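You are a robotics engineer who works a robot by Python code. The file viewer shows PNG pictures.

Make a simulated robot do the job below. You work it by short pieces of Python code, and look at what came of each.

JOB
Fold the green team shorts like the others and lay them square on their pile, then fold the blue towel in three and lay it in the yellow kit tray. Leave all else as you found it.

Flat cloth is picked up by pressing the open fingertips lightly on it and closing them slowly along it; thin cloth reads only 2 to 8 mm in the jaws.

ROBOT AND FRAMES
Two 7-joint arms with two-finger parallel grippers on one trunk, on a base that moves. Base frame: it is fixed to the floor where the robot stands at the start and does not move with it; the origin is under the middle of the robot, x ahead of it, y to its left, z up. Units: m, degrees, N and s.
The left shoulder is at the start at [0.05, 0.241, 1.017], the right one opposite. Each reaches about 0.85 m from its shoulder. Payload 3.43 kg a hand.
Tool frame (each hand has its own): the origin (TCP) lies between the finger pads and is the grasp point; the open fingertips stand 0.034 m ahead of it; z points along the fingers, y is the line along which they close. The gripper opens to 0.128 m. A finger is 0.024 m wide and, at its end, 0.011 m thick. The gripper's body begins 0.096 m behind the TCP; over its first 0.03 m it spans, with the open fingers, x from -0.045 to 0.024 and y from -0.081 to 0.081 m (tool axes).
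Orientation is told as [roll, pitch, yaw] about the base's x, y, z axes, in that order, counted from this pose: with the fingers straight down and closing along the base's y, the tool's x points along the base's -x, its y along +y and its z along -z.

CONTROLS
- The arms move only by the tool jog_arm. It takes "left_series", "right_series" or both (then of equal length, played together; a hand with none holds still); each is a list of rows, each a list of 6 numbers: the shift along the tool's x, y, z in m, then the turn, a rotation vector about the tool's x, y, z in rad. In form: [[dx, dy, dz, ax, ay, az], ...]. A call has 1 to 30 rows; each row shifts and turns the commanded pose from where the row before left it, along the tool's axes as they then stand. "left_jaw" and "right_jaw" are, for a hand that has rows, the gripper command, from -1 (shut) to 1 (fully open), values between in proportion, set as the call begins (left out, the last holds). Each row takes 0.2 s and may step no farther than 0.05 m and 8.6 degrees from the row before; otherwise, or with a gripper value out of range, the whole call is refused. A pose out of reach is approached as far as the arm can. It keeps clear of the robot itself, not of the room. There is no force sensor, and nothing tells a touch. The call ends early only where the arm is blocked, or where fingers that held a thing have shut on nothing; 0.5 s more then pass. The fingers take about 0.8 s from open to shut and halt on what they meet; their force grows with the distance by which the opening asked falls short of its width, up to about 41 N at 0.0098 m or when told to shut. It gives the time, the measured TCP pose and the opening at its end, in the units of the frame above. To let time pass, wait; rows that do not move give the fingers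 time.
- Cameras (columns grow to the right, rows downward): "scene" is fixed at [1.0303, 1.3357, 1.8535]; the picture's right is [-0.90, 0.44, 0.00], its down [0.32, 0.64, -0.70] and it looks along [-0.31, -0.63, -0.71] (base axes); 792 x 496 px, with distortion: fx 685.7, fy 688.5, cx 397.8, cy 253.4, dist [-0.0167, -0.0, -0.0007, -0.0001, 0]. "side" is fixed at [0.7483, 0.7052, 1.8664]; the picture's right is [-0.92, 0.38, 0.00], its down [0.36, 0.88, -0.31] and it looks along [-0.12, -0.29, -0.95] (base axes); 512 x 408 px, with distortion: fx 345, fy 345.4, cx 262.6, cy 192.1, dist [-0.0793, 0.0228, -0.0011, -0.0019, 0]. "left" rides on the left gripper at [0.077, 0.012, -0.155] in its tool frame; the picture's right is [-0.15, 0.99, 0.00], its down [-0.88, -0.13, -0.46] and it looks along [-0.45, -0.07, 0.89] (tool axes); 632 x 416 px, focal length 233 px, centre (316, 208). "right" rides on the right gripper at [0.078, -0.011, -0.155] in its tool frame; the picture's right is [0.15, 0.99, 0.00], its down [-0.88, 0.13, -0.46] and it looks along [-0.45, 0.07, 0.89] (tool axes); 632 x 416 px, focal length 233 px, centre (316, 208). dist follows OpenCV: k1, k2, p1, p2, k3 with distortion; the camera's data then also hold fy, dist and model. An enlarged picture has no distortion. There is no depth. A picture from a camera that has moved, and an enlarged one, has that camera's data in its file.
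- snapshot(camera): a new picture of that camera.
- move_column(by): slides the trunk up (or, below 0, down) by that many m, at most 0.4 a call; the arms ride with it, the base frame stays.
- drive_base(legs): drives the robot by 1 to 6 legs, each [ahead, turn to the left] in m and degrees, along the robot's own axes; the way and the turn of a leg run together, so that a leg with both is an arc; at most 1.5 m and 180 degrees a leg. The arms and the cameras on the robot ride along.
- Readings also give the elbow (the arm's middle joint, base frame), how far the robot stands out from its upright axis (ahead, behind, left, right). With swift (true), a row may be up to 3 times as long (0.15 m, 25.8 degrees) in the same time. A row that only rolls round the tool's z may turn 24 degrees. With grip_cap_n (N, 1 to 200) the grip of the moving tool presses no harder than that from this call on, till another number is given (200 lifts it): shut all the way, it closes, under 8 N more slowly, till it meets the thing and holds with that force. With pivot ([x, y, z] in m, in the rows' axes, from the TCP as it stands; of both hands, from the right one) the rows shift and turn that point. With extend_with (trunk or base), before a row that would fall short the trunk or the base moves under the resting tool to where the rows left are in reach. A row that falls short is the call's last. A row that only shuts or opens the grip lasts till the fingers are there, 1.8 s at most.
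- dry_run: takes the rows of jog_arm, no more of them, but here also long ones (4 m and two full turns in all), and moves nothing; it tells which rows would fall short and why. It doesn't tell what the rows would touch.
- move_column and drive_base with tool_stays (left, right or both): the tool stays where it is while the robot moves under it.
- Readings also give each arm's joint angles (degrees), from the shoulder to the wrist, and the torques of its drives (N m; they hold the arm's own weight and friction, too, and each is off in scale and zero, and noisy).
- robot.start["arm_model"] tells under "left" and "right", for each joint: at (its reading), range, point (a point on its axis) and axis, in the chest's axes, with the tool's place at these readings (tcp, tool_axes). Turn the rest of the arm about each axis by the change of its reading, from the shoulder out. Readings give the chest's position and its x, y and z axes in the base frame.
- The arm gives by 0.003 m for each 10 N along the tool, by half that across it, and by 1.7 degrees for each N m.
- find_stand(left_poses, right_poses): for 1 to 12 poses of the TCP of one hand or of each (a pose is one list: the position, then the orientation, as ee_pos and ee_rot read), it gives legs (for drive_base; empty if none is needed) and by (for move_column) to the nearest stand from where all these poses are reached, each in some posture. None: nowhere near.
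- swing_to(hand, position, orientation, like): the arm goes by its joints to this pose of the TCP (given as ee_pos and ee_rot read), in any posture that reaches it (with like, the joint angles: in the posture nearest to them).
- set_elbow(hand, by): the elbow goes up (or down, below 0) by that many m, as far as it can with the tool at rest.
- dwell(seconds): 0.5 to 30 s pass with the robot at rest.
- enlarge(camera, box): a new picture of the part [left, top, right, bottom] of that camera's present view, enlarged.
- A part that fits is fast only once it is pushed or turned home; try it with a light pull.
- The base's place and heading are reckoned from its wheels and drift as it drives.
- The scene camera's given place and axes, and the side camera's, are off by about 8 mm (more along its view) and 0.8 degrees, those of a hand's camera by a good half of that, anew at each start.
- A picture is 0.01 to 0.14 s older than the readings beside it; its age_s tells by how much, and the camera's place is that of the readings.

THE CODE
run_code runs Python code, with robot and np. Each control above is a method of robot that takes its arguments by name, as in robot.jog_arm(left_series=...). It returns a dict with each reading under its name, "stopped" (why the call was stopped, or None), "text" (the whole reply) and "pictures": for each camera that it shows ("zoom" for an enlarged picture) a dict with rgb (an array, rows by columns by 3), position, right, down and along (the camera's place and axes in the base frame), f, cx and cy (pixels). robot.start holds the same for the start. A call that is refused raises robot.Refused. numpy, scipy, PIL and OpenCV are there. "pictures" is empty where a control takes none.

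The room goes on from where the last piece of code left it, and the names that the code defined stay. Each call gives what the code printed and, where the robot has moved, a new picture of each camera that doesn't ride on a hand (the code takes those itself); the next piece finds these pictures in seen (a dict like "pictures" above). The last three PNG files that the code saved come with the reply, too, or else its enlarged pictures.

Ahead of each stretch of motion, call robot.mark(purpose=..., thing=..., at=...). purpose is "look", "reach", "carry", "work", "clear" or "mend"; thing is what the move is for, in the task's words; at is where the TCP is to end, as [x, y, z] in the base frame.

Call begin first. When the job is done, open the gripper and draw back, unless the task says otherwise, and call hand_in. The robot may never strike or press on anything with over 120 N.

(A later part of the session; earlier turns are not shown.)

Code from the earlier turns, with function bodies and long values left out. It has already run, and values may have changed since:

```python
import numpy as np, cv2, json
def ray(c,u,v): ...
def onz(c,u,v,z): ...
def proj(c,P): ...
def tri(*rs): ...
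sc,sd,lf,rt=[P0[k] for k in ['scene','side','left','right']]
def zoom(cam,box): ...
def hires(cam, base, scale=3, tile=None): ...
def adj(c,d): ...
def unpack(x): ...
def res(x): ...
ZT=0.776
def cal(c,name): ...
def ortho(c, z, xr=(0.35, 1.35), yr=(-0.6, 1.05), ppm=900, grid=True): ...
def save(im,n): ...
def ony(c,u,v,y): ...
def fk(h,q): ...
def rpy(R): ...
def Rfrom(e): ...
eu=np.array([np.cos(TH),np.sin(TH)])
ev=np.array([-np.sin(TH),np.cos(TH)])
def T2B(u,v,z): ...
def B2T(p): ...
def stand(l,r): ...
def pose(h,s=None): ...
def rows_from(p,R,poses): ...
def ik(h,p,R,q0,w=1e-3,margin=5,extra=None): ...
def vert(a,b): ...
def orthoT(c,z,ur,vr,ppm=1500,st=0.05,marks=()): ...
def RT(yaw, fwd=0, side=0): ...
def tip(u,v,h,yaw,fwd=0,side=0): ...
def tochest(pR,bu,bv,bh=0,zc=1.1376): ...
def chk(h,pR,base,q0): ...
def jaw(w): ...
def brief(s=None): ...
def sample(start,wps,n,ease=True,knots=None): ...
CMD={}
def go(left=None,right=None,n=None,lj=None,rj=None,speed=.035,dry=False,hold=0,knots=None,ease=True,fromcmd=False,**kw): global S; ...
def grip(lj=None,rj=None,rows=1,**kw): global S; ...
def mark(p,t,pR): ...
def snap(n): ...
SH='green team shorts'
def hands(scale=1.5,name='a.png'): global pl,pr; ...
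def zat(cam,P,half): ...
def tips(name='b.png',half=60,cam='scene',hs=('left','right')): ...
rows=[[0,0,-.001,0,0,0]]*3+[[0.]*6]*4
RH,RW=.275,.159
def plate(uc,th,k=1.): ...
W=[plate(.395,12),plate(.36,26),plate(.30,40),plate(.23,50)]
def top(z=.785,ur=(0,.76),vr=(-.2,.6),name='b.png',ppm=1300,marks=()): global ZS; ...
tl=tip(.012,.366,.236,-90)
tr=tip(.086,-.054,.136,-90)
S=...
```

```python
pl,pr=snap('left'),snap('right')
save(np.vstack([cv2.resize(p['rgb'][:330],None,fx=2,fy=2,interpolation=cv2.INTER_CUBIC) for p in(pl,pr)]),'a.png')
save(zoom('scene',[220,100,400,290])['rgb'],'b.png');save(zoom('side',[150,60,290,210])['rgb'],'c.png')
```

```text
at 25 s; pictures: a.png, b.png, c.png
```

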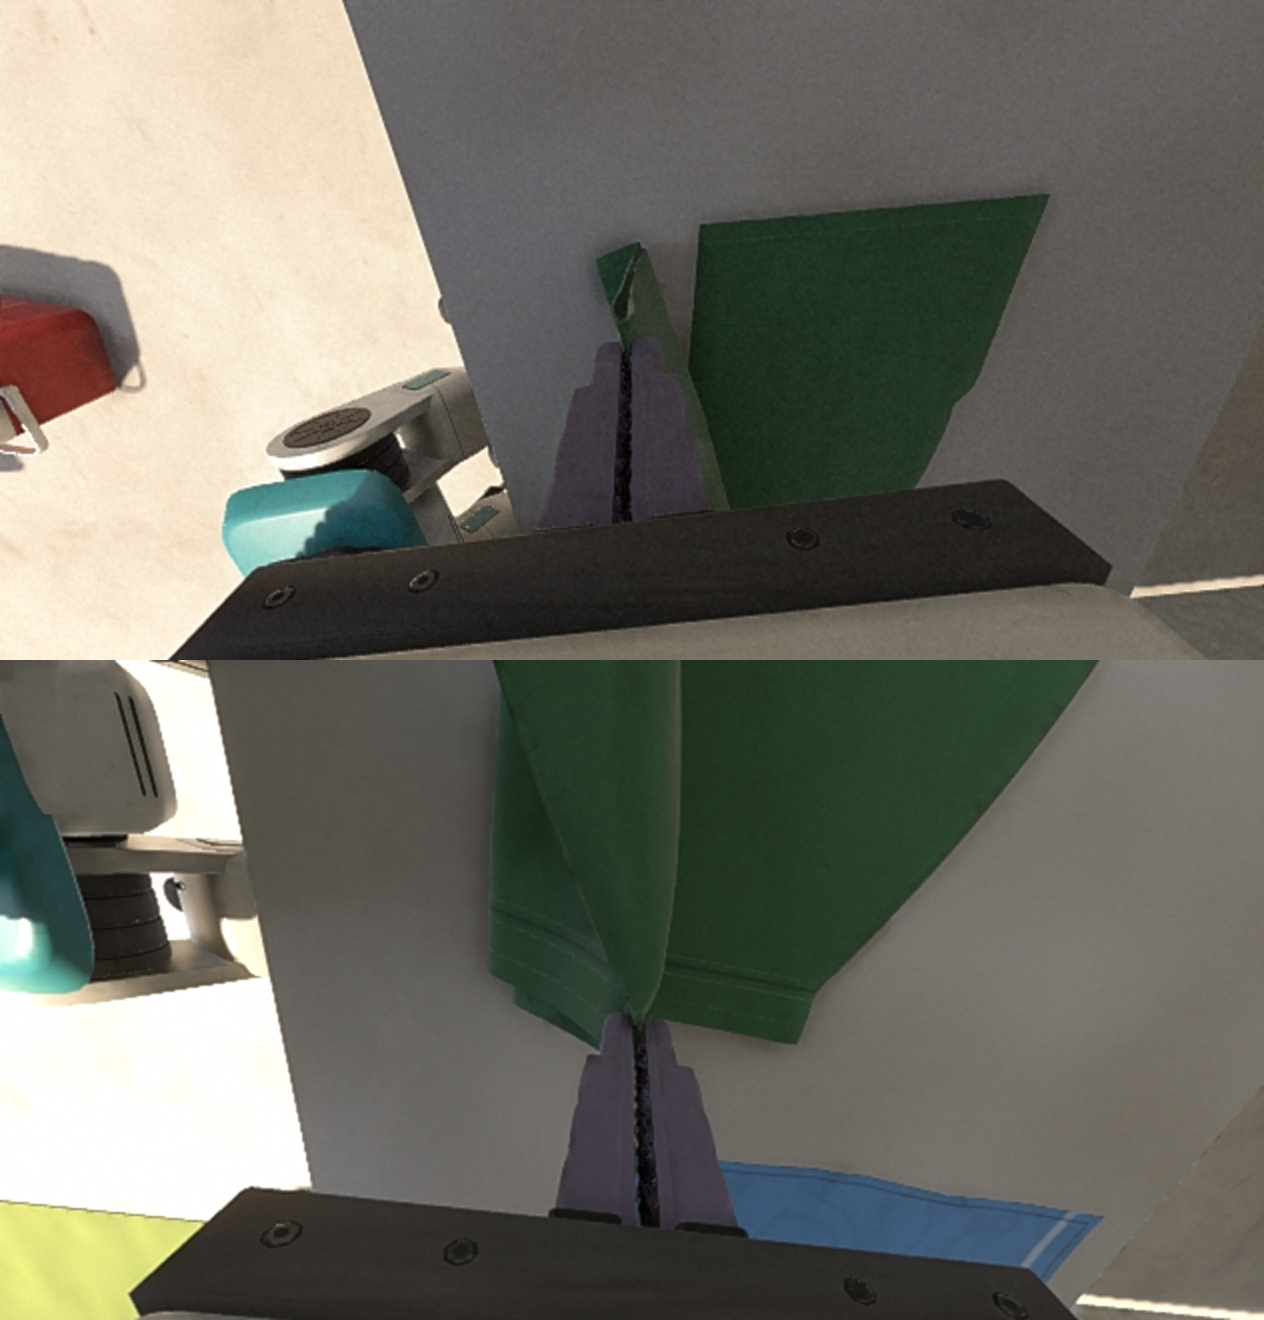

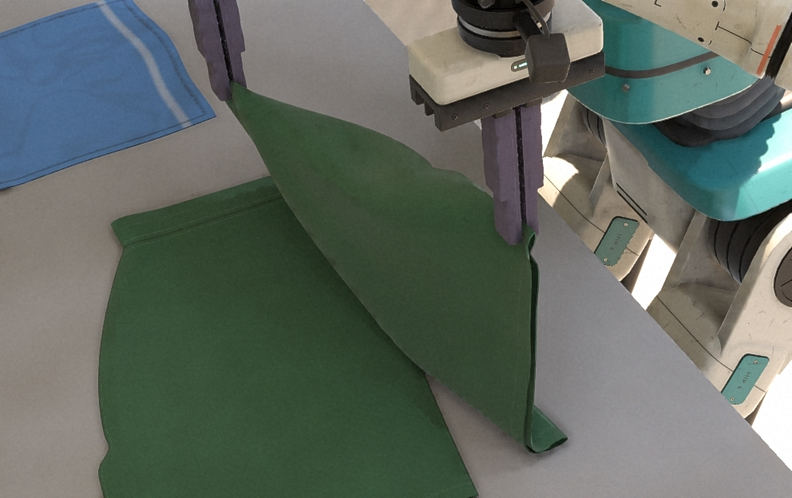

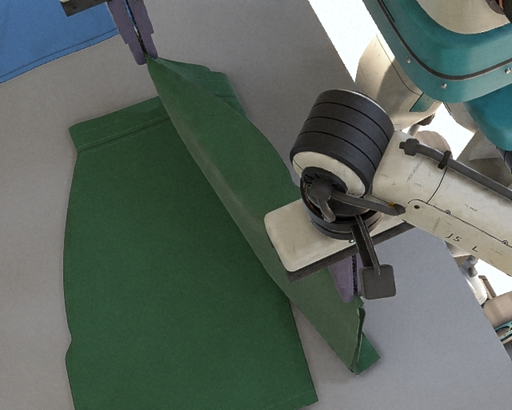

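```python
def hp(c,x,y,z=.784): return B2T(onz(c,x/2-.25,y/2-.25,z))[:2].round(4)
print('hemFar',hp(pl,1048,195),'inFar',hp(pl,701,225),'waist',hp(pr,816,332,.786),hp(pr,797,384,.786))
CMD={h:pose(h) for h in('left','right')}
Lw=[tip(.27,.362,.245,-90),tip(.385,.357,.19,-90)];Rw=[tip(.275,-.055,.135,-90),tip(.305,-.055,.112,-90)]
mark('work',SH,Lw[-1])
go(left=Lw,right=Rw,n=9,knots=[0,.42,1])
pl,pr=snap('left'),snap('right')
save(np.vstack([cv2.resize(p['rgb'][:330],None,fx=2,fy=2,interpolation=cv2.INTER_CUBIC) for p in(pl,pr)]),'a.png')
save(zoom('scene',[170,110,400,340])['rgb'],'b.png');save(zoom('side',[130,70,280,240])['rgb'],'c.png')
```

```text
hemFar [0.5271 0.3816] inFar [0.2484 0.4006] waist [ 0.386 -0.052] [ 0.3848 -0.0917]
rows 9
t 27.6 stopped None base [-0.147  0.029] -0.0 chest z 1.1378
  left tip [0.385  0.3565 0.19  ] rot [0.1, 0.2, -85.8] w 0.0028 q [109.2, 47.2, -102.6, 77.1, 102.1, -94.6, -61.0] tq [13.54, -2.08, 6.17, -1.0, -0.12, -0.05, 0.06]
  right tip [ 0.3051 -0.0548  0.1122] rot [0.3, 0.3, -85.6] w 0.0034 q [112.9, 22.1, -115.7, 96.8, -70.0, 71.7, -23.6] tq [14.98, 1.53, 4.53, -0.46, 0.25, 0.07, -0.07]
at 28 s; pictures: scene, side, a.png, b.png, c.png
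```

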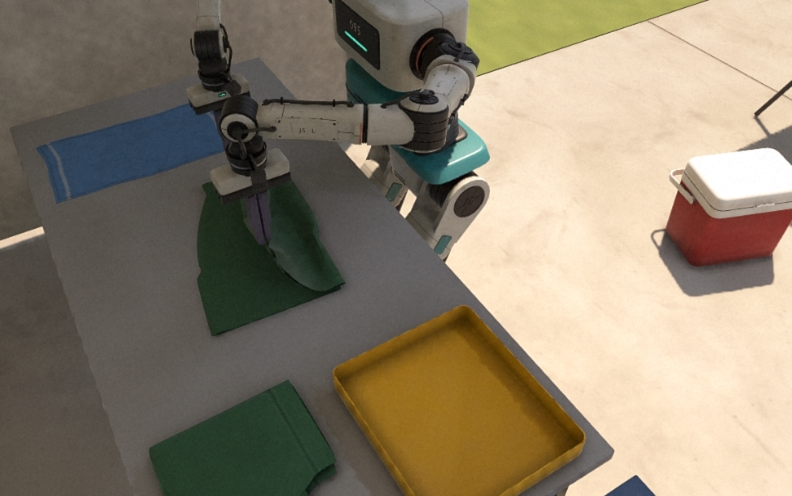

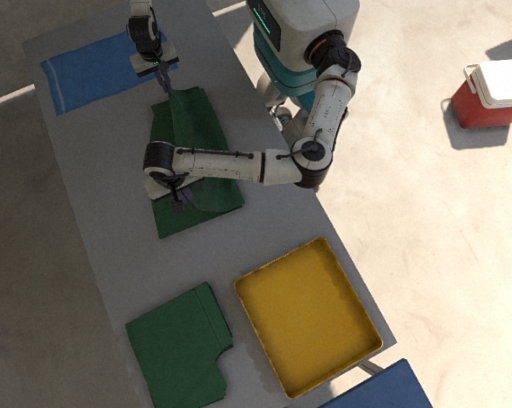

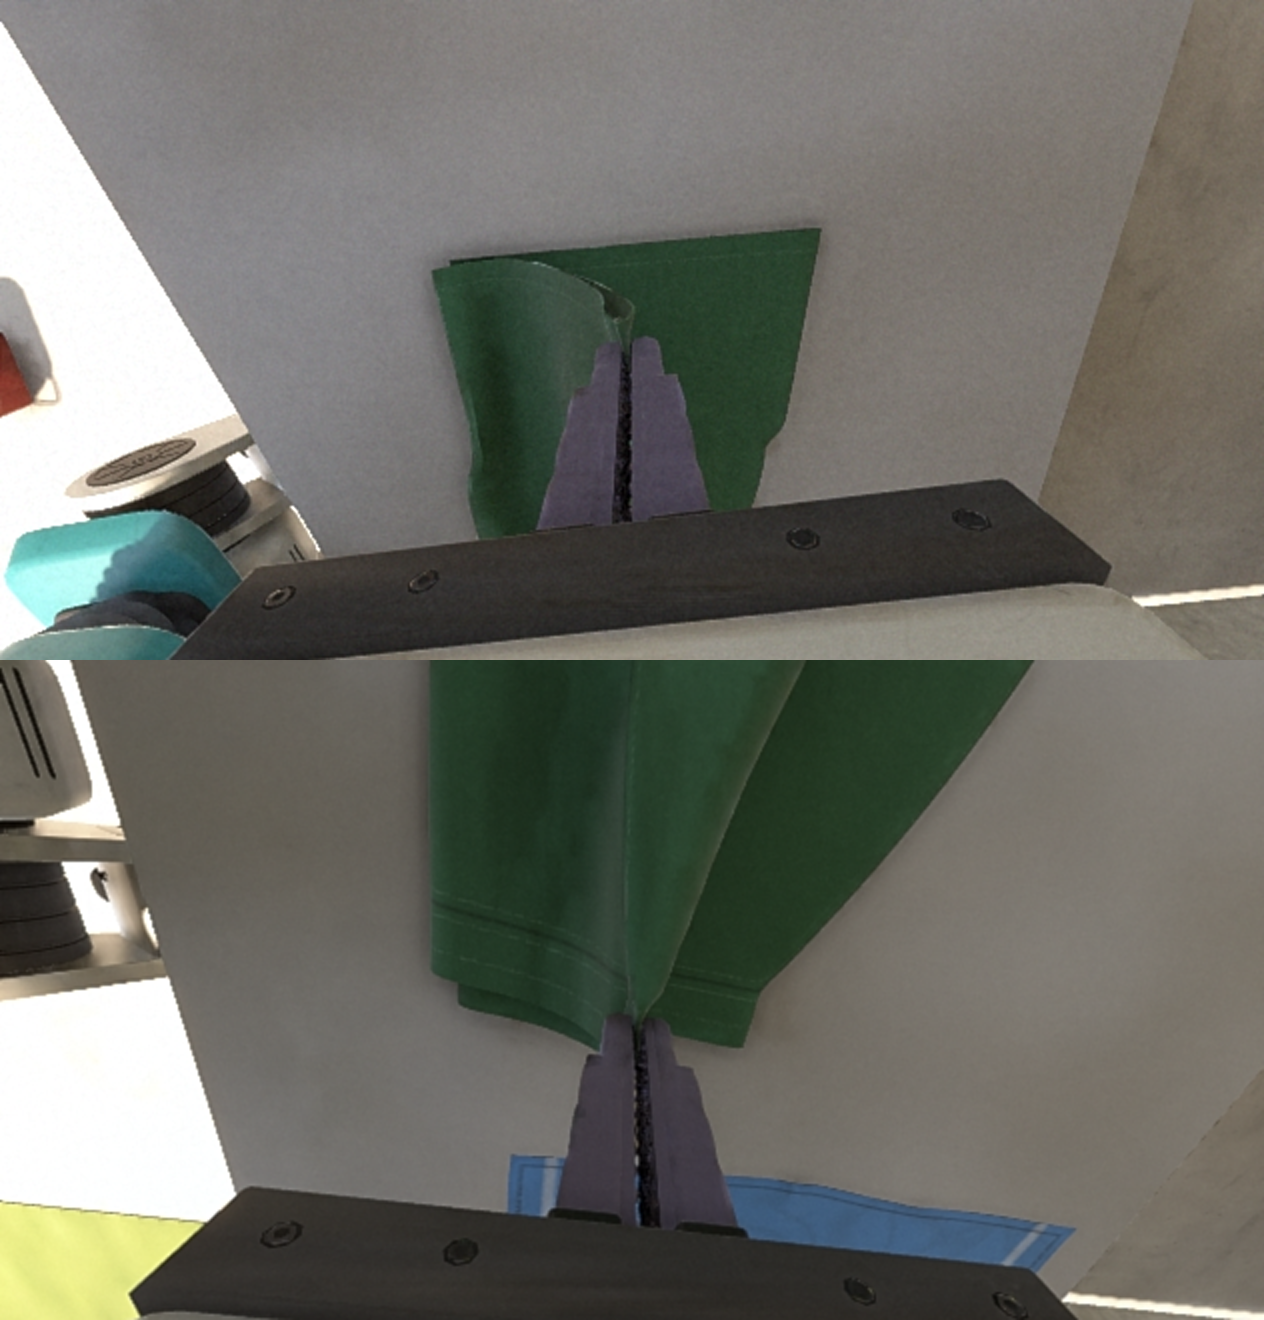

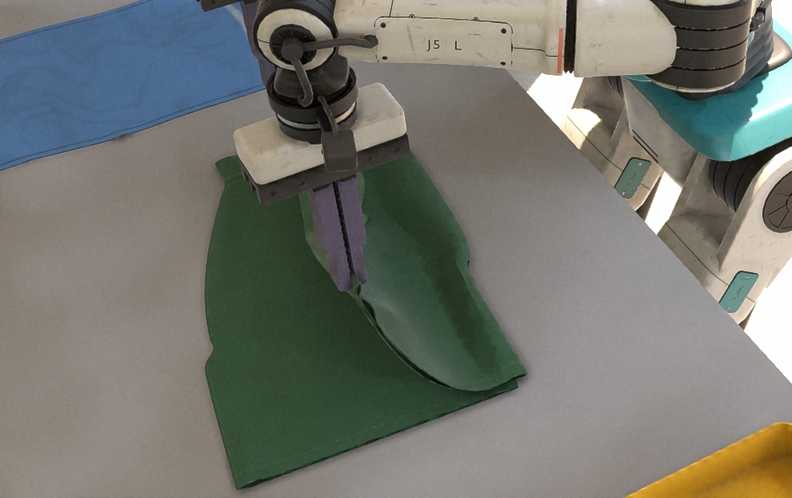

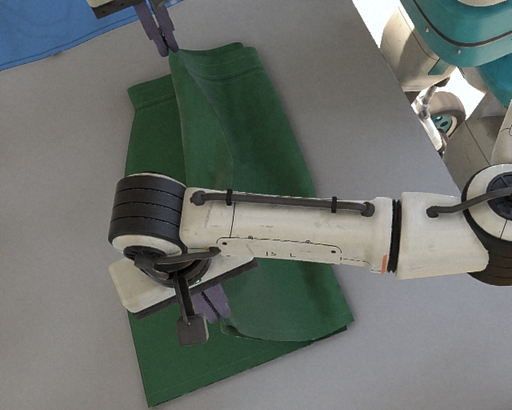

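```python
zs=zoom('side',[130,70,280,240]);im=cv2.resize(zs['rgb'],None,fx=2.5,fy=2.5,interpolation=cv2.INTER_CUBIC)
OFF=np.r_[-.008*eu-.003*ev,0] # told -> camera frame
for (x,y),col in(((633,2),(255,255,0)),((628,150),(255,0,255)),((803,2),(0,255,255))):
    o,d=ray(pr,x/2-.25,y/2-.25)
    for hh in np.arange(.08,.23,.02):
        p=o+d*(ZT+hh-o[2])/d[2];uv=proj(cal(zs,'side'),p+OFF)[0]*2.5+.75
        cv2.circle(im,(int(uv[0]),int(uv[1])),2,col,-1);cv2.putText(im,'%d'%round(hh*100),(int(uv[0])+3,int(uv[1])),0,.35,col,1)
    print([B2T(o+d*(ZT+hh-o[2])/d[2])[:2].round(3).tolist() for hh in(.1,.14,.18)])
save(im[:700,200:1000],'a.png')
```

```text
[[0.285, 0.074], [0.286, 0.064], [0.288, 0.054]]
[[0.289, 0.032], [0.29, 0.03], [0.291, 0.029]]
[[0.341, 0.083], [0.331, 0.071], [0.322, 0.059]]
at 28 s; pictures: a.png
```

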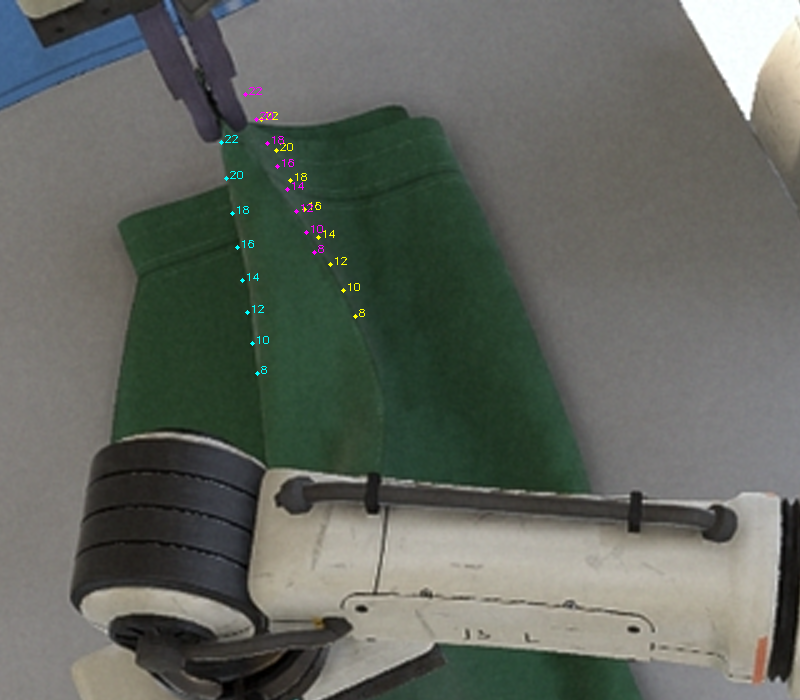

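```python
Lw=[tip(.46,.355,.105,-90,5),tip(.507,.354,.024,-90,9)];Rw=[tip(.345,-.057,.068,-90),tip(.368,-.058,.024,-90)]
mark('work',SH,Lw[-1])
go(left=Lw,right=Rw,n=9,knots=[0,.52,1],fromcmd=True)
hands()
save(zoom('scene',[150,130,380,350])['rgb'],'b.png');top(ur=(.1,.6),vr=(-.2,.5),ppm=1600,name='c.png')
```

```text
rows 9
t 30.3 stopped None base [-0.147  0.029] -0.0 chest z 1.1379
  left tip [0.5065 0.3537 0.0236] rot [8.8, -0.2, -85.8] w 0.0028 q [87.8, 31.0, -102.8, 46.5, 96.1, -70.1, -74.4] tq [16.57, 0.26, 4.12, -1.04, -0.35, 0.41, 0.07]
  right tip [ 0.3685 -0.0579  0.0239] rot [0.0, -0.2, -85.5] w 0.0034 q [99.9, 15.5, -118.6, 77.7, -74.2, 67.5, -33.7] tq [16.66, 1.12, 3.89, 0.34, 0.18, -0.08, -0.07]
at 31 s; pictures: scene, side, a.png, b.png, c.png
```

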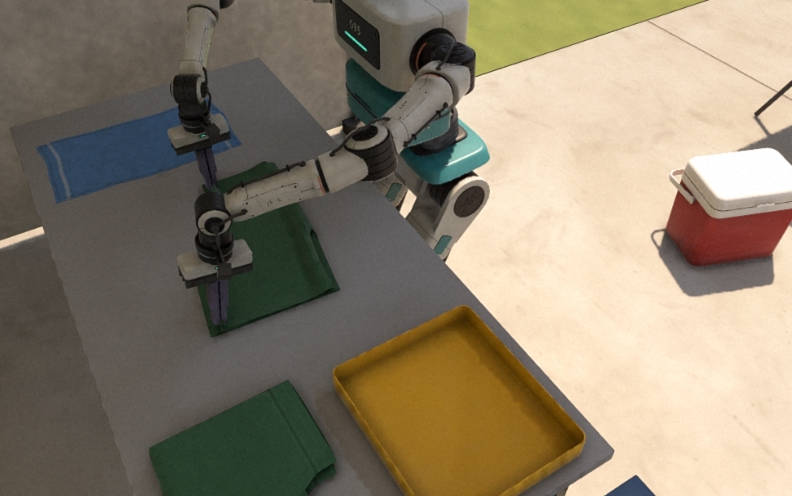

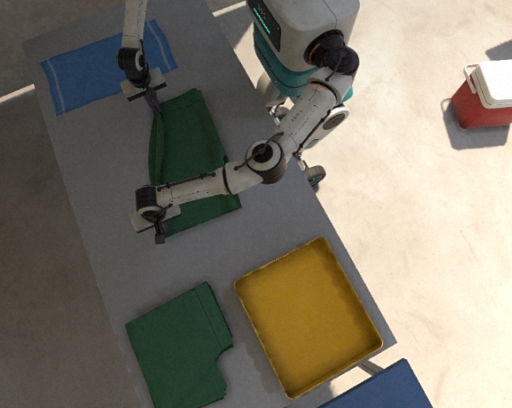

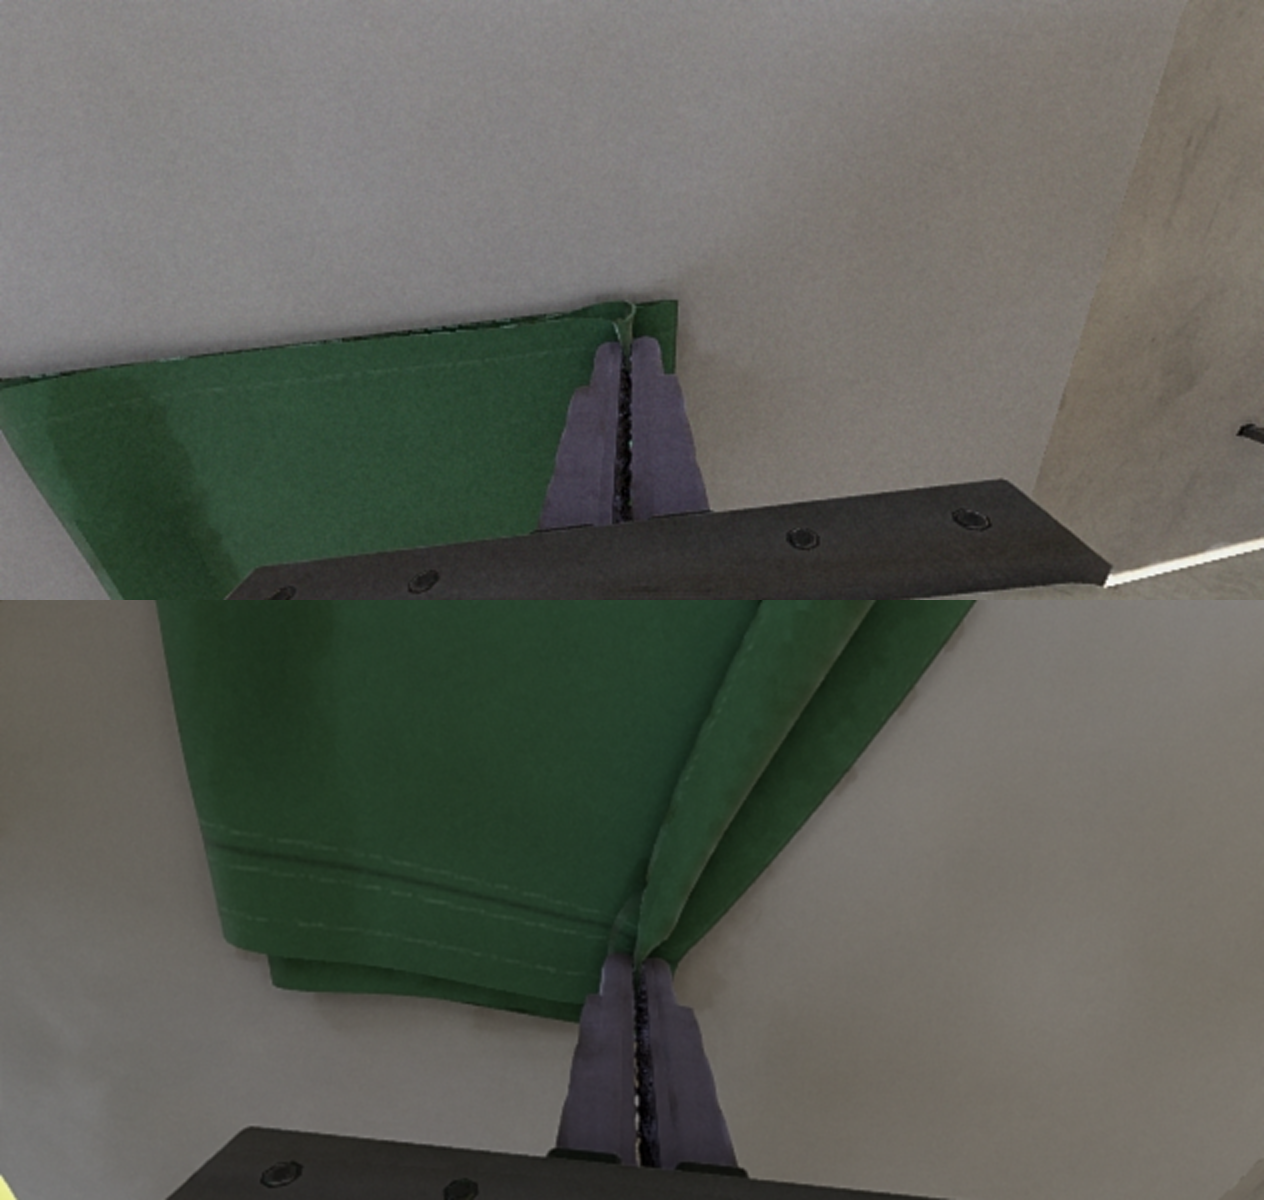

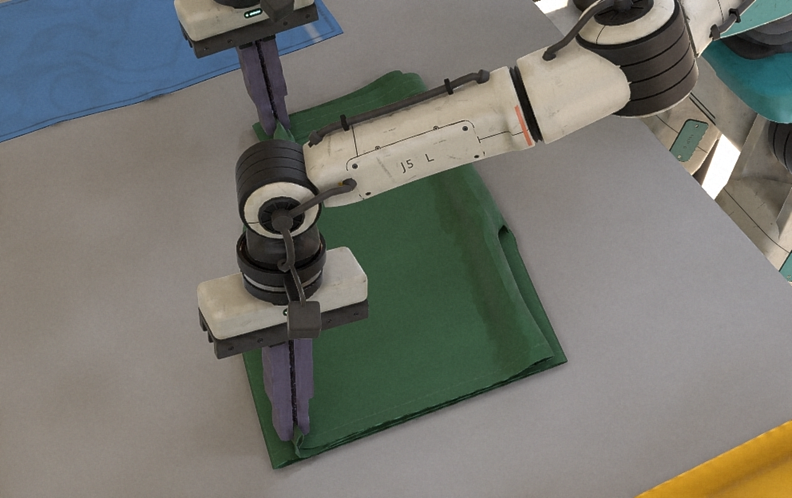

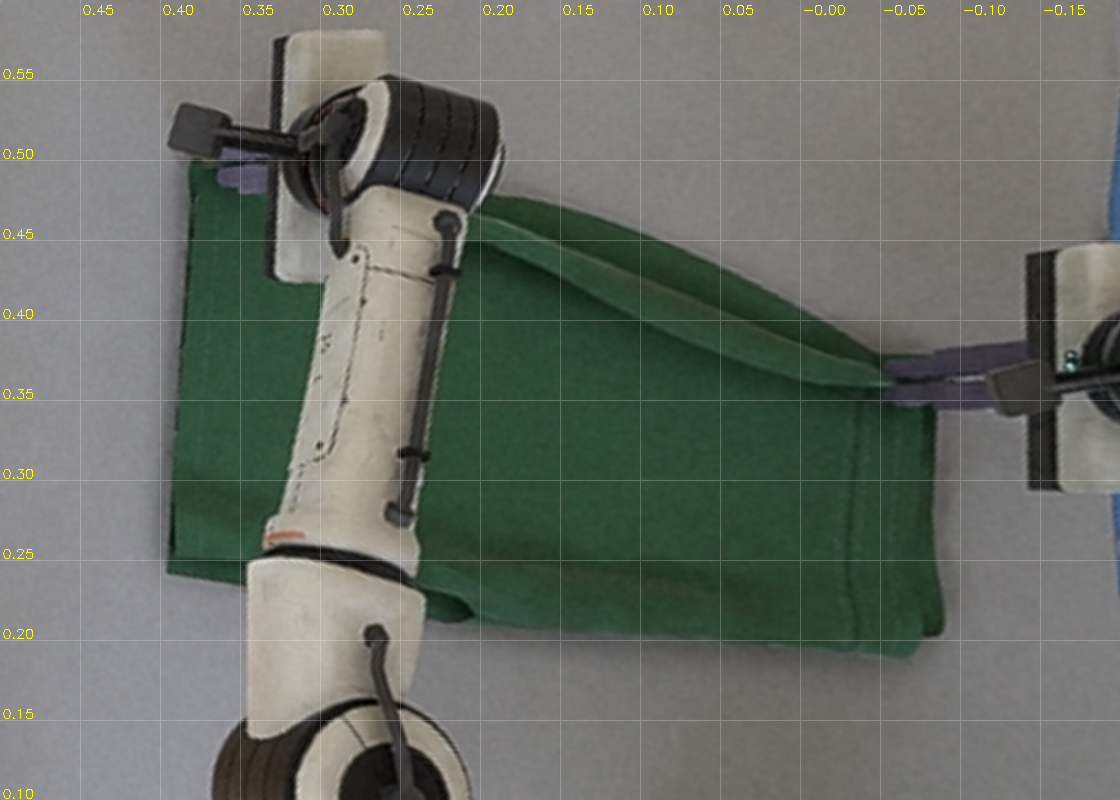

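```python
Lw=[tip(.505,.354,.028,-90,9),tip(.47,.34,.13,-90,5)];Rw=[tip(.367,-.058,.028,-90),tip(.345,-.085,.13,-90)]
mark('clear',SH,Lw[-1])
go(left=Lw,right=Rw,n=8,knots=[0,.3,1],fromcmd=True,lj=jaw(.06),rj=jaw(.06))
hands()
save(zoom('scene',[150,130,380,350])['rgb'],'b.png');top(ur=(.1,.6),vr=(-.2,.5),ppm=1600,name='c.png')
```

```text
rows 8
t 33.8 stopped None base [-0.147  0.029] -0.0 chest z 1.1372
  left tip [0.4699 0.3403 0.1304] rot [5.2, 0.0, -85.7] w 0.0594 q [100.0, 35.8, -102.5, 58.8, 98.4, -83.8, -67.7] tq [15.15, -1.27, 5.34, -1.32, 0.01, -0.05, -0.02]
  right tip [ 0.345  -0.0849  0.1302] rot [0.0, -0.1, -85.6] w 0.0602 q [112.7, 23.6, -115.3, 88.1, -68.2, 76.0, -33.1] tq [15.36, 0.09, 4.57, -0.77, 0.38, 0.07, -0.13]
at 34 s; pictures: scene, side, a.png, b.png, c.png
```

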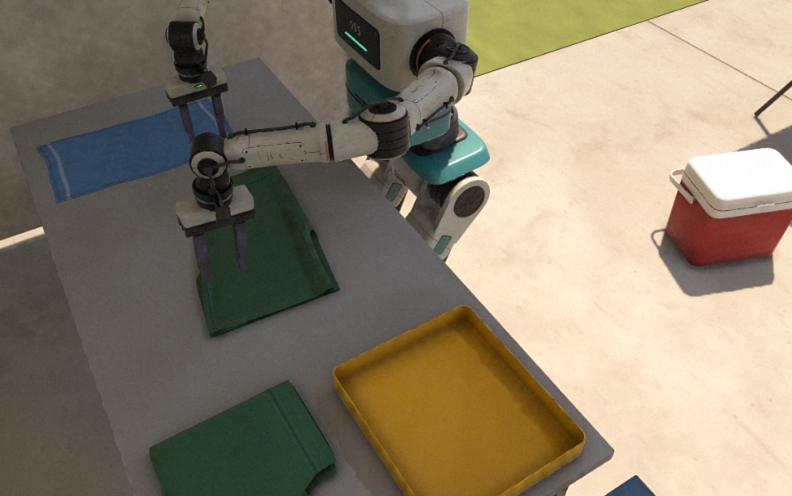

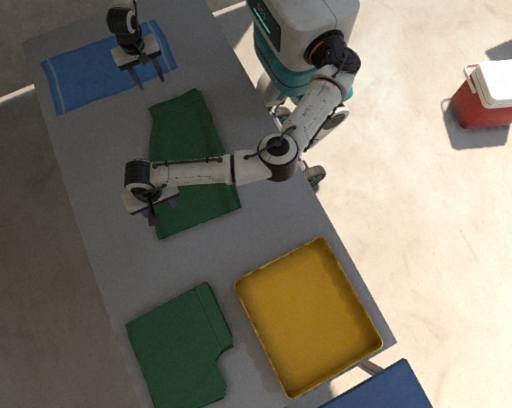

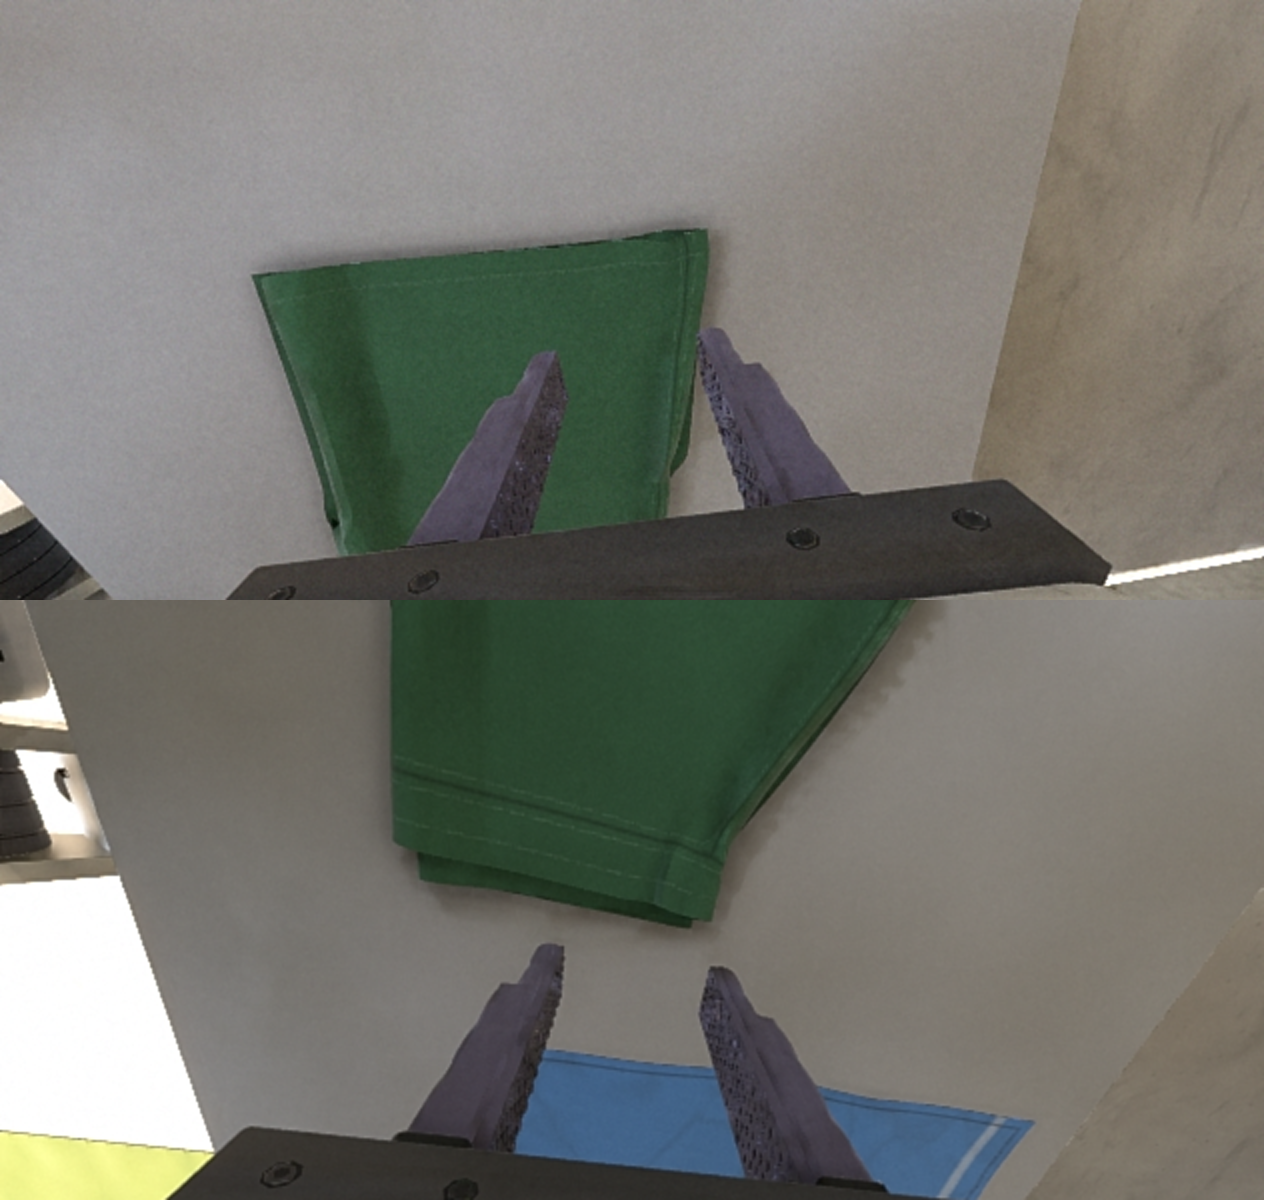

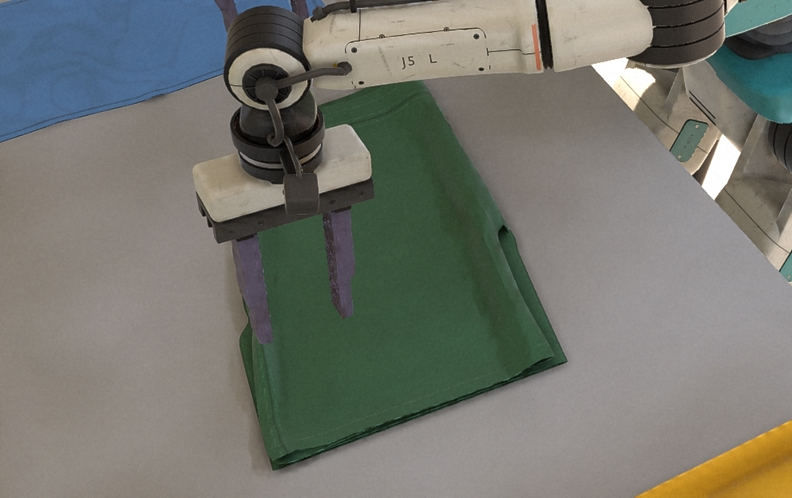

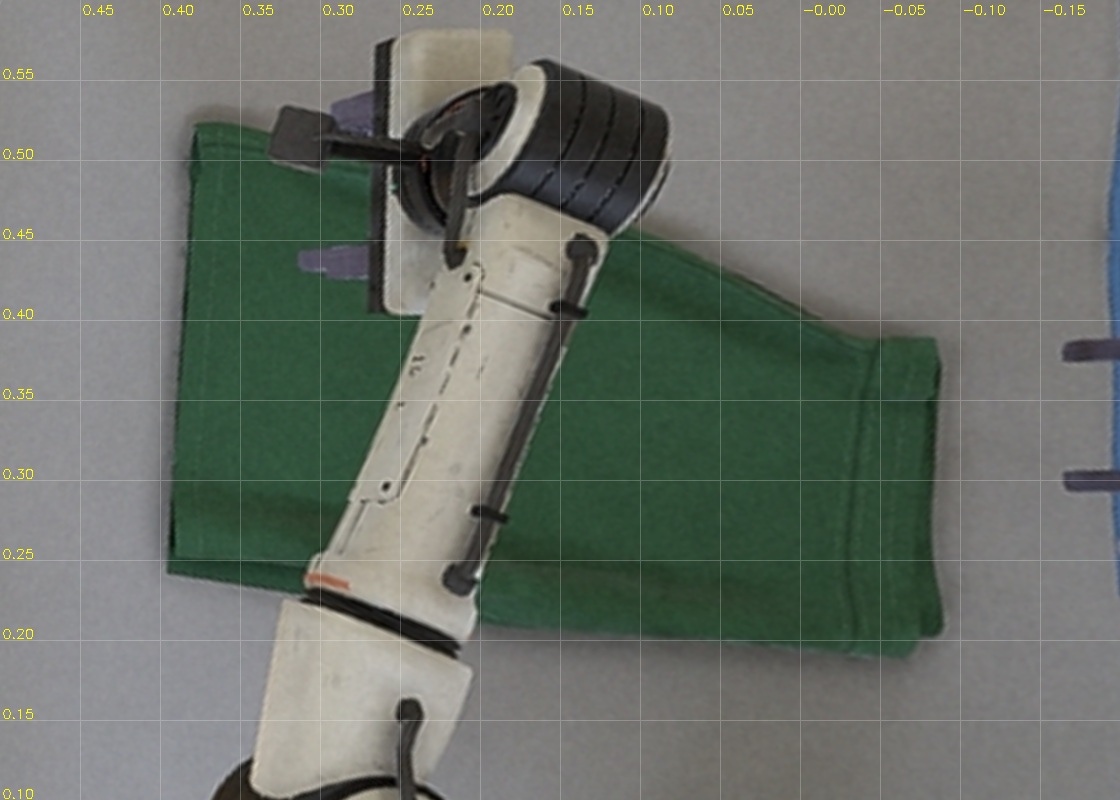

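```python
print('waist bottom',hp(pr,421,280,.783),hp(pr,560,301,.783),hp(pr,690,325,.783),'top',hp(pr,396,243,.80),hp(pr,560,280,.79),hp(pr,712,320,.795))
print('hem',hp(pl,252,275,.783),hp(pl,707,230,.788))
def dryseq(h,poses,sub=3):
    ser=rows_from(*pose(h),poses);print(h,robot.dry_run(**{h+'_series':ser})['text'][:400])
for yaw in(-183.6,-3.6):
    q=S['left_joint angles'];b=(-.147,.029)
    ps=[tip(.40,.15,.13,(yaw-90)/2),tip(.298,-.065,.1,yaw),tip(.298,-.065,.005,yaw),tip(.312,.16,.21,yaw,0,-10),tip(.33,.43,.035,yaw,0,-25),tip(.33,.44,.14,yaw,0,-15)]
    for p in ps:q=chk('left',p,b,q)
    dryseq('left',ps)
```

```text
waist bottom [ 0.204  -0.0871] [ 0.295  -0.0873] [ 0.3843 -0.0904] top [ 0.1974 -0.0629] [ 0.2948 -0.0721] [ 0.3958 -0.0818]
hem [0.2541 0.3998] [0.5342 0.3821]
left [100.  22. -99.  74. 101. -87. -86.] err 0.000 0.0 elbow [0.34 0.34 0.05] wr 0.513
left [  97.   -5.  -97.   72.   99.  -85. -107.] err 0.000 0.0 elbow [0.36 0.19 0.03] wr 0.518
left [  88.   -7. -104.   69.   93.  -77. -108.] err 0.000 0.0 elbow [ 0.35  0.18 -0.02] wr 0.525
left [ 104.   40.  -88.   98.  108.  -91. -123.] err 0.000 0.0 elbow [0.29 0.42 0.06] wr 0.429
left [  43.   63.  -36.   81.   90.  -92. -169.] err 0.012 6.5 elbow [ 0.17  0.51 -0.1 ] wr 0.490
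left [  60.   61.  -38.   81.   86. -109. -169.] err 0.000 0.0 elbow [ 0.2   0.51 -0.07] wr 0.491
left left hand would fall short: row 2, 3, 4, 5, 6 (row 2: the arm would meet the other arm; short by 0.127 m and 24.0 degrees; another posture of the arm reaches the last pose; with extend_with the robot looks for a place from which the rows are in reach)
left [ 103.   21. -105.   74.  105.  -84.    3.] err 0.000 0.0 elbow [0.34 0.34 0.06] wr 0.513
left [ 103.   -7. -106.   72.  109.  -78.   71.] err 0.000 0.0 elbow [0.35 0.18 0.07] wr 0.518
left [  94.   -9. -113.   69.  103.  -70.   71.] err 0.000 0.0 elbow [0.35 0.17 0.01] wr 0.525
left [ 114.   39. -101.   98.  114.  -83.   54.] err 0.000 0.0 elbow [0.28 0.42 0.1 ] wr 0.429
left [  90.   68. -106.   73.  121.  -74.   -6.] err 0.000 0.0 elbow [ 0.19  0.52 -0.01] wr 0.514
left [ 105.   68. -103.   81.  110.  -88.    8.] err 0.000 0.0 elbow [0.18 0.52 0.03] wr 0.491
left left hand would fall short: row 2, 3, 4 (row 2: the arm would meet the other arm; short by 0.127 m and 23.0 degrees; another posture of the arm reaches the last pose; with extend_with the robot looks for a place from which the rows are in reach)
at 34 s; pictures: scene, side
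```

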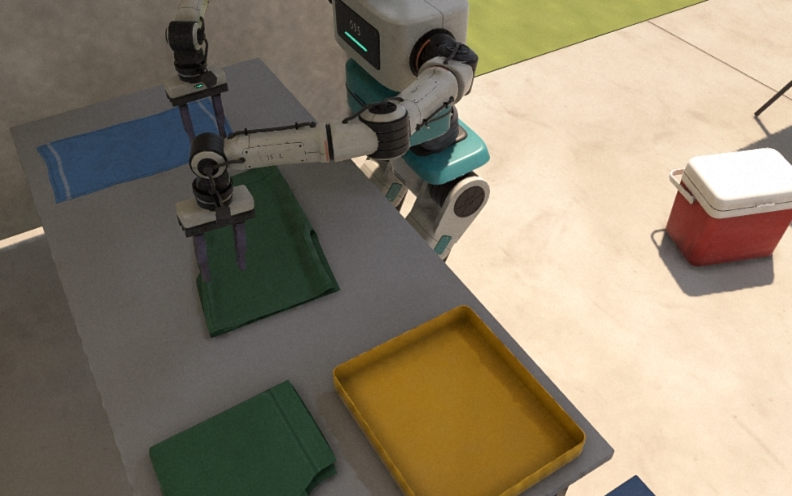

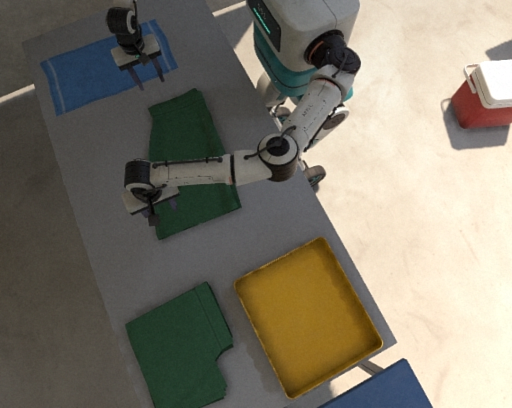

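```python
YW=-183.6
tl=tip(.297,-.066,.06,YW,0,2)
mark('reach',SH,tl)
go(left=[tip(.37,.12,.13,-140),tip(.30,-.05,.085,YW+4,0,2),tl],right=[tip(.25,-.21,.135,-115),tip(.19,-.28,.14,-135),tip(.185,-.285,.14,-138)],knots=[0,.5,.9,1],n=16,fromcmd=True,lj=jaw(.056),rj=jaw(.07))
pl=snap('left');save(cv2.resize(pl['rgb'][:330],None,fx=2,fy=2,interpolation=cv2.INTER_CUBIC),'a.png')
tips(hs=('left',),half=70)
for sd_ in(0,-8,-14):
    dryseq('left',[tip(.297,-.065,.005,YW),tip(.312,.16,.21,YW,0,0),tip(.33,.43,.035,YW,0,sd_),tip(.33,.44,.14,YW,0,sd_/2)])
```

```text
rows 16
t 37.4 stopped None base [-0.147  0.029] -0.0 chest z 1.137
  left tip [ 0.2969 -0.0667  0.0596] rot [-2.0, -0.1, -179.3] w 0.0564 q [93.2, -8.2, -100.7, 68.0, 96.7, -82.8, -108.0] tq [13.53, 0.68, 5.66, -0.49, -0.11, 0.04, 0.09]
  right tip [ 0.1853 -0.2849  0.1405] rot [0.0, 0.2, -133.7] w 0.0702 q [128.5, 74.7, -121.6, 128.7, -79.0, 88.4, 9.0] tq [7.51, -4.29, 3.64, 0.23, 0.37, -0.07, -0.19]
left every row is in reach
left every row is in reach
left every row is in reach
at 37 s; pictures: scene, side, a.png, b.png
```

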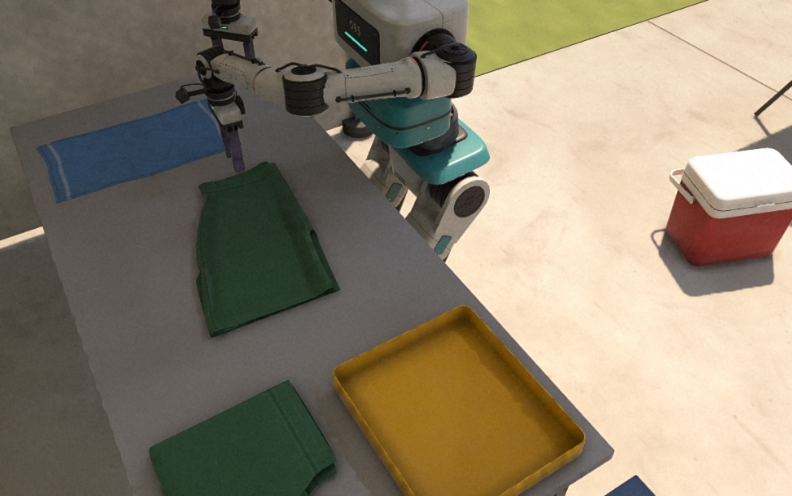

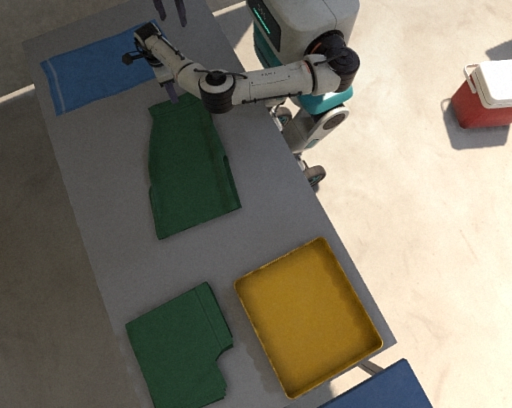

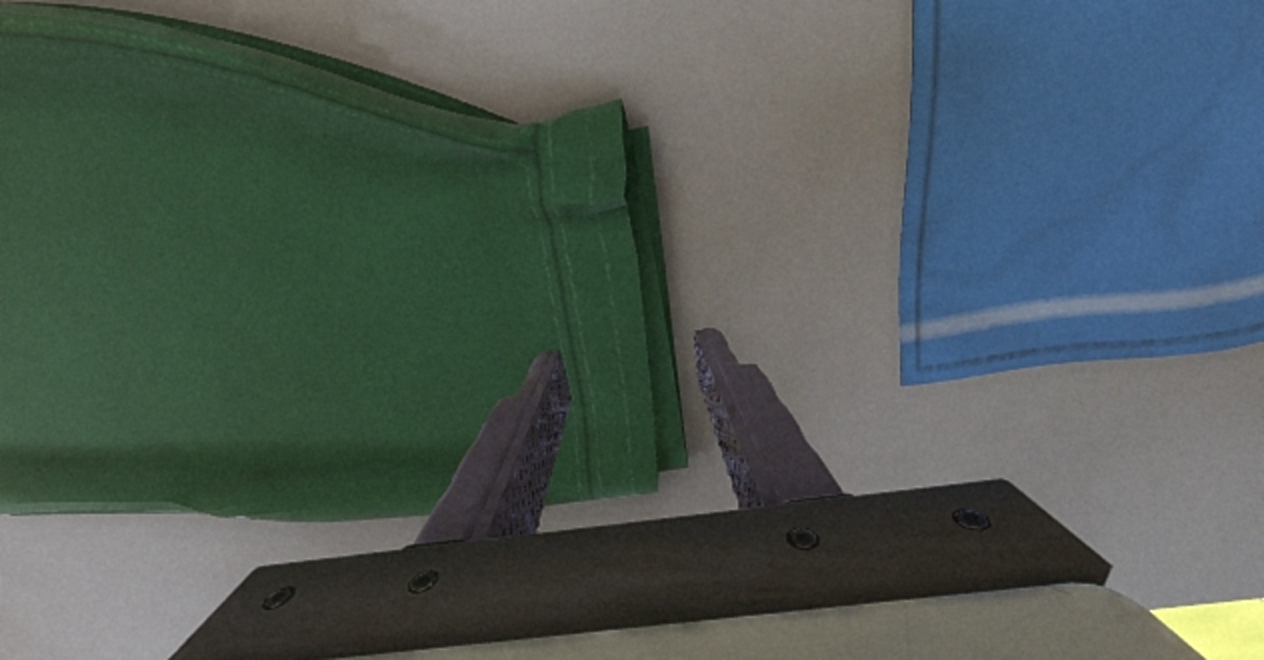

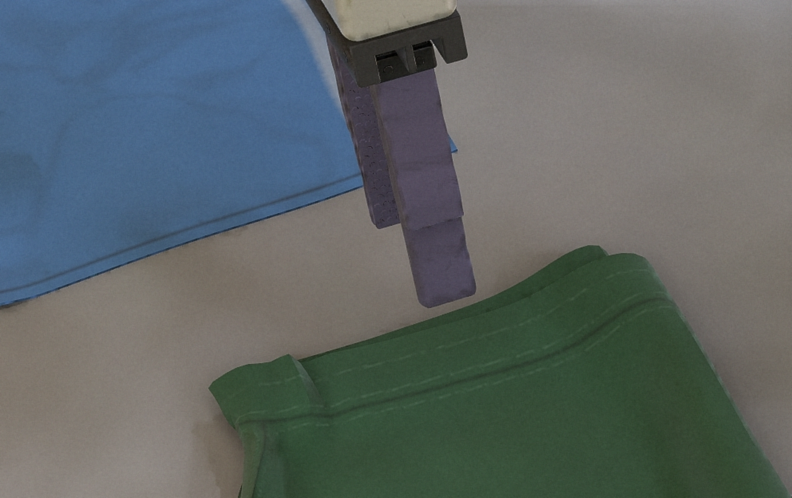

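```python
print(hp(pl,648,127,.783),hp(pl,667,290,.783),hp(pl,686,466,.783),hp(pl,640,290,.788))
tl=tip(.297,-.061,.001,YW,0,2)
mark('reach',SH,tl)
go(left=[tip(.297,-.061,.02,YW,0,2),tl],n=5,knots=[0,.5,1],fromcmd=True,lj=jaw(.064))
def one(h,name='a.png'):
    p=snap(h);z=robot.enlarge(camera=h,box=[190,90,450,261])['pictures']['zoom'];save(z['rgb'],name);return p
pl=one('left');tips(hs=('left',),half=50)
```

```text
[ 0.3916 -0.0918] [ 0.32   -0.0876] [ 0.2124 -0.0803] [ 0.3238 -0.0744]
rows 5
t 38.6 stopped None base [-0.147  0.029] -0.0 chest z 1.1373
  left tip [ 0.2978 -0.0613  0.0071] rot [-2.3, 0.1, -179.2] w 0.0646 q [87.5, -8.4, -103.6, 66.4, 92.3, -79.1, -108.4] tq [8.0, -0.51, 2.04, -0.46, -0.2, 0.62, -0.06]
  right tip [ 0.1846 -0.2846  0.1409] rot [0.0, 0.2, -133.7] w 0.0702 q [128.4, 74.6, -121.6, 128.7, -79.0, 88.4, 9.0] tq [7.36, -4.09, 3.48, 0.71, 0.21, -0.1, -0.1]
at 39 s; pictures: scene, side, a.png, b.png
```

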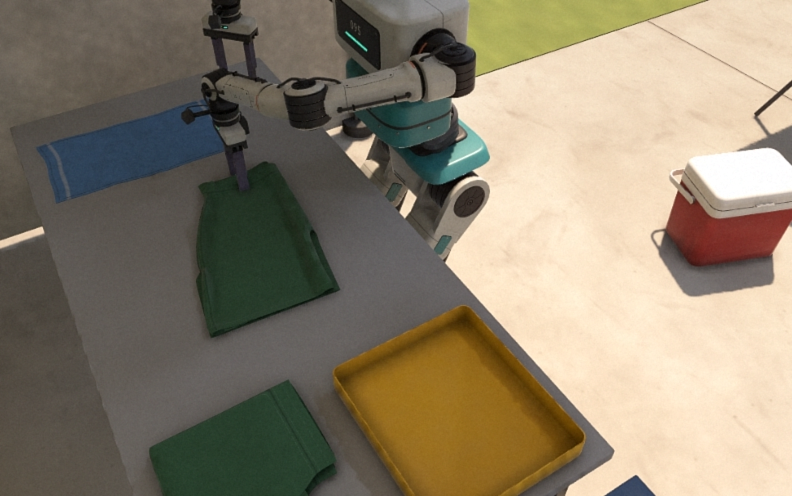

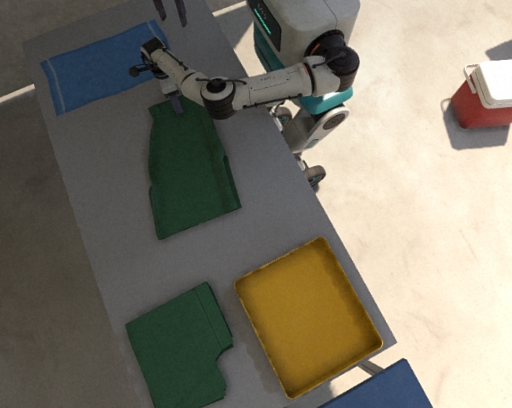

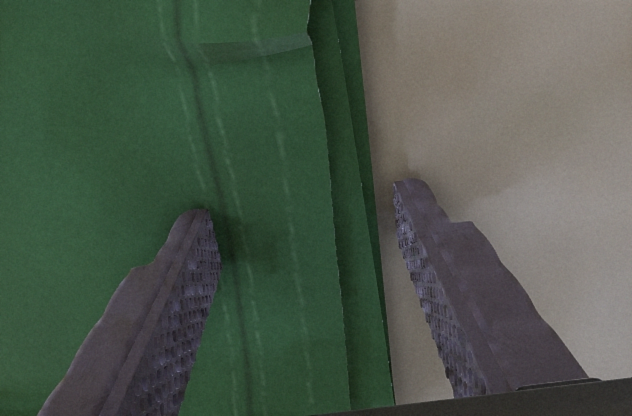

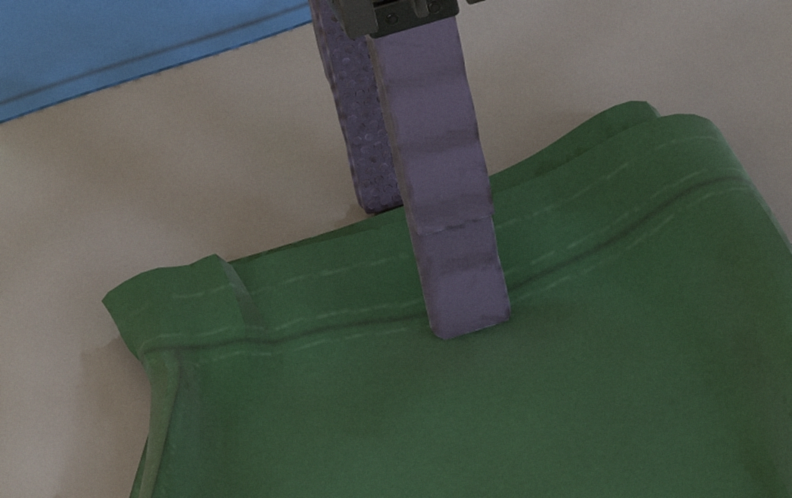

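```python
mark('work',SH,pose('left')[0])
rows=[[0,0,-.0005,0,0,0]]*3+[[0.]*6]*4
S=robot.jog_arm(left_series=rows,left_jaw=-1,grip_cap_n=25);brief()
CMD['left']=(CMD['left'][0]-CMD['left'][1][:,2]*.0015,CMD['left'][1])
pl=one('left');tips(hs=('left',),half=50);top(ur=(.1,.6),vr=(-.2,.5),ppm=1600,name='c.png')
```

```text
t 42.8 stopped None base [-0.147  0.029] -0.0 chest z 1.137
  left tip [ 0.2985 -0.0627  0.0089] rot [-2.1, 0.2, -179.0] w 0.0086 q [87.6, -8.4, -103.2, 66.4, 92.2, -79.2, -108.2] tq [7.9, -0.66, 1.82, 0.32, 0.28, -0.34, 0.05]
  right tip [ 0.1848 -0.2848  0.1408] rot [0.0, 0.2, -133.7] w 0.0702 q [128.4, 74.6, -121.6, 128.7, -79.0, 88.4, 9.0] tq [7.86, -3.95, 3.94, 0.61, 0.33, -0.06, -0.1]
at 43 s; pictures: scene, side, a.png, b.png, c.png
```

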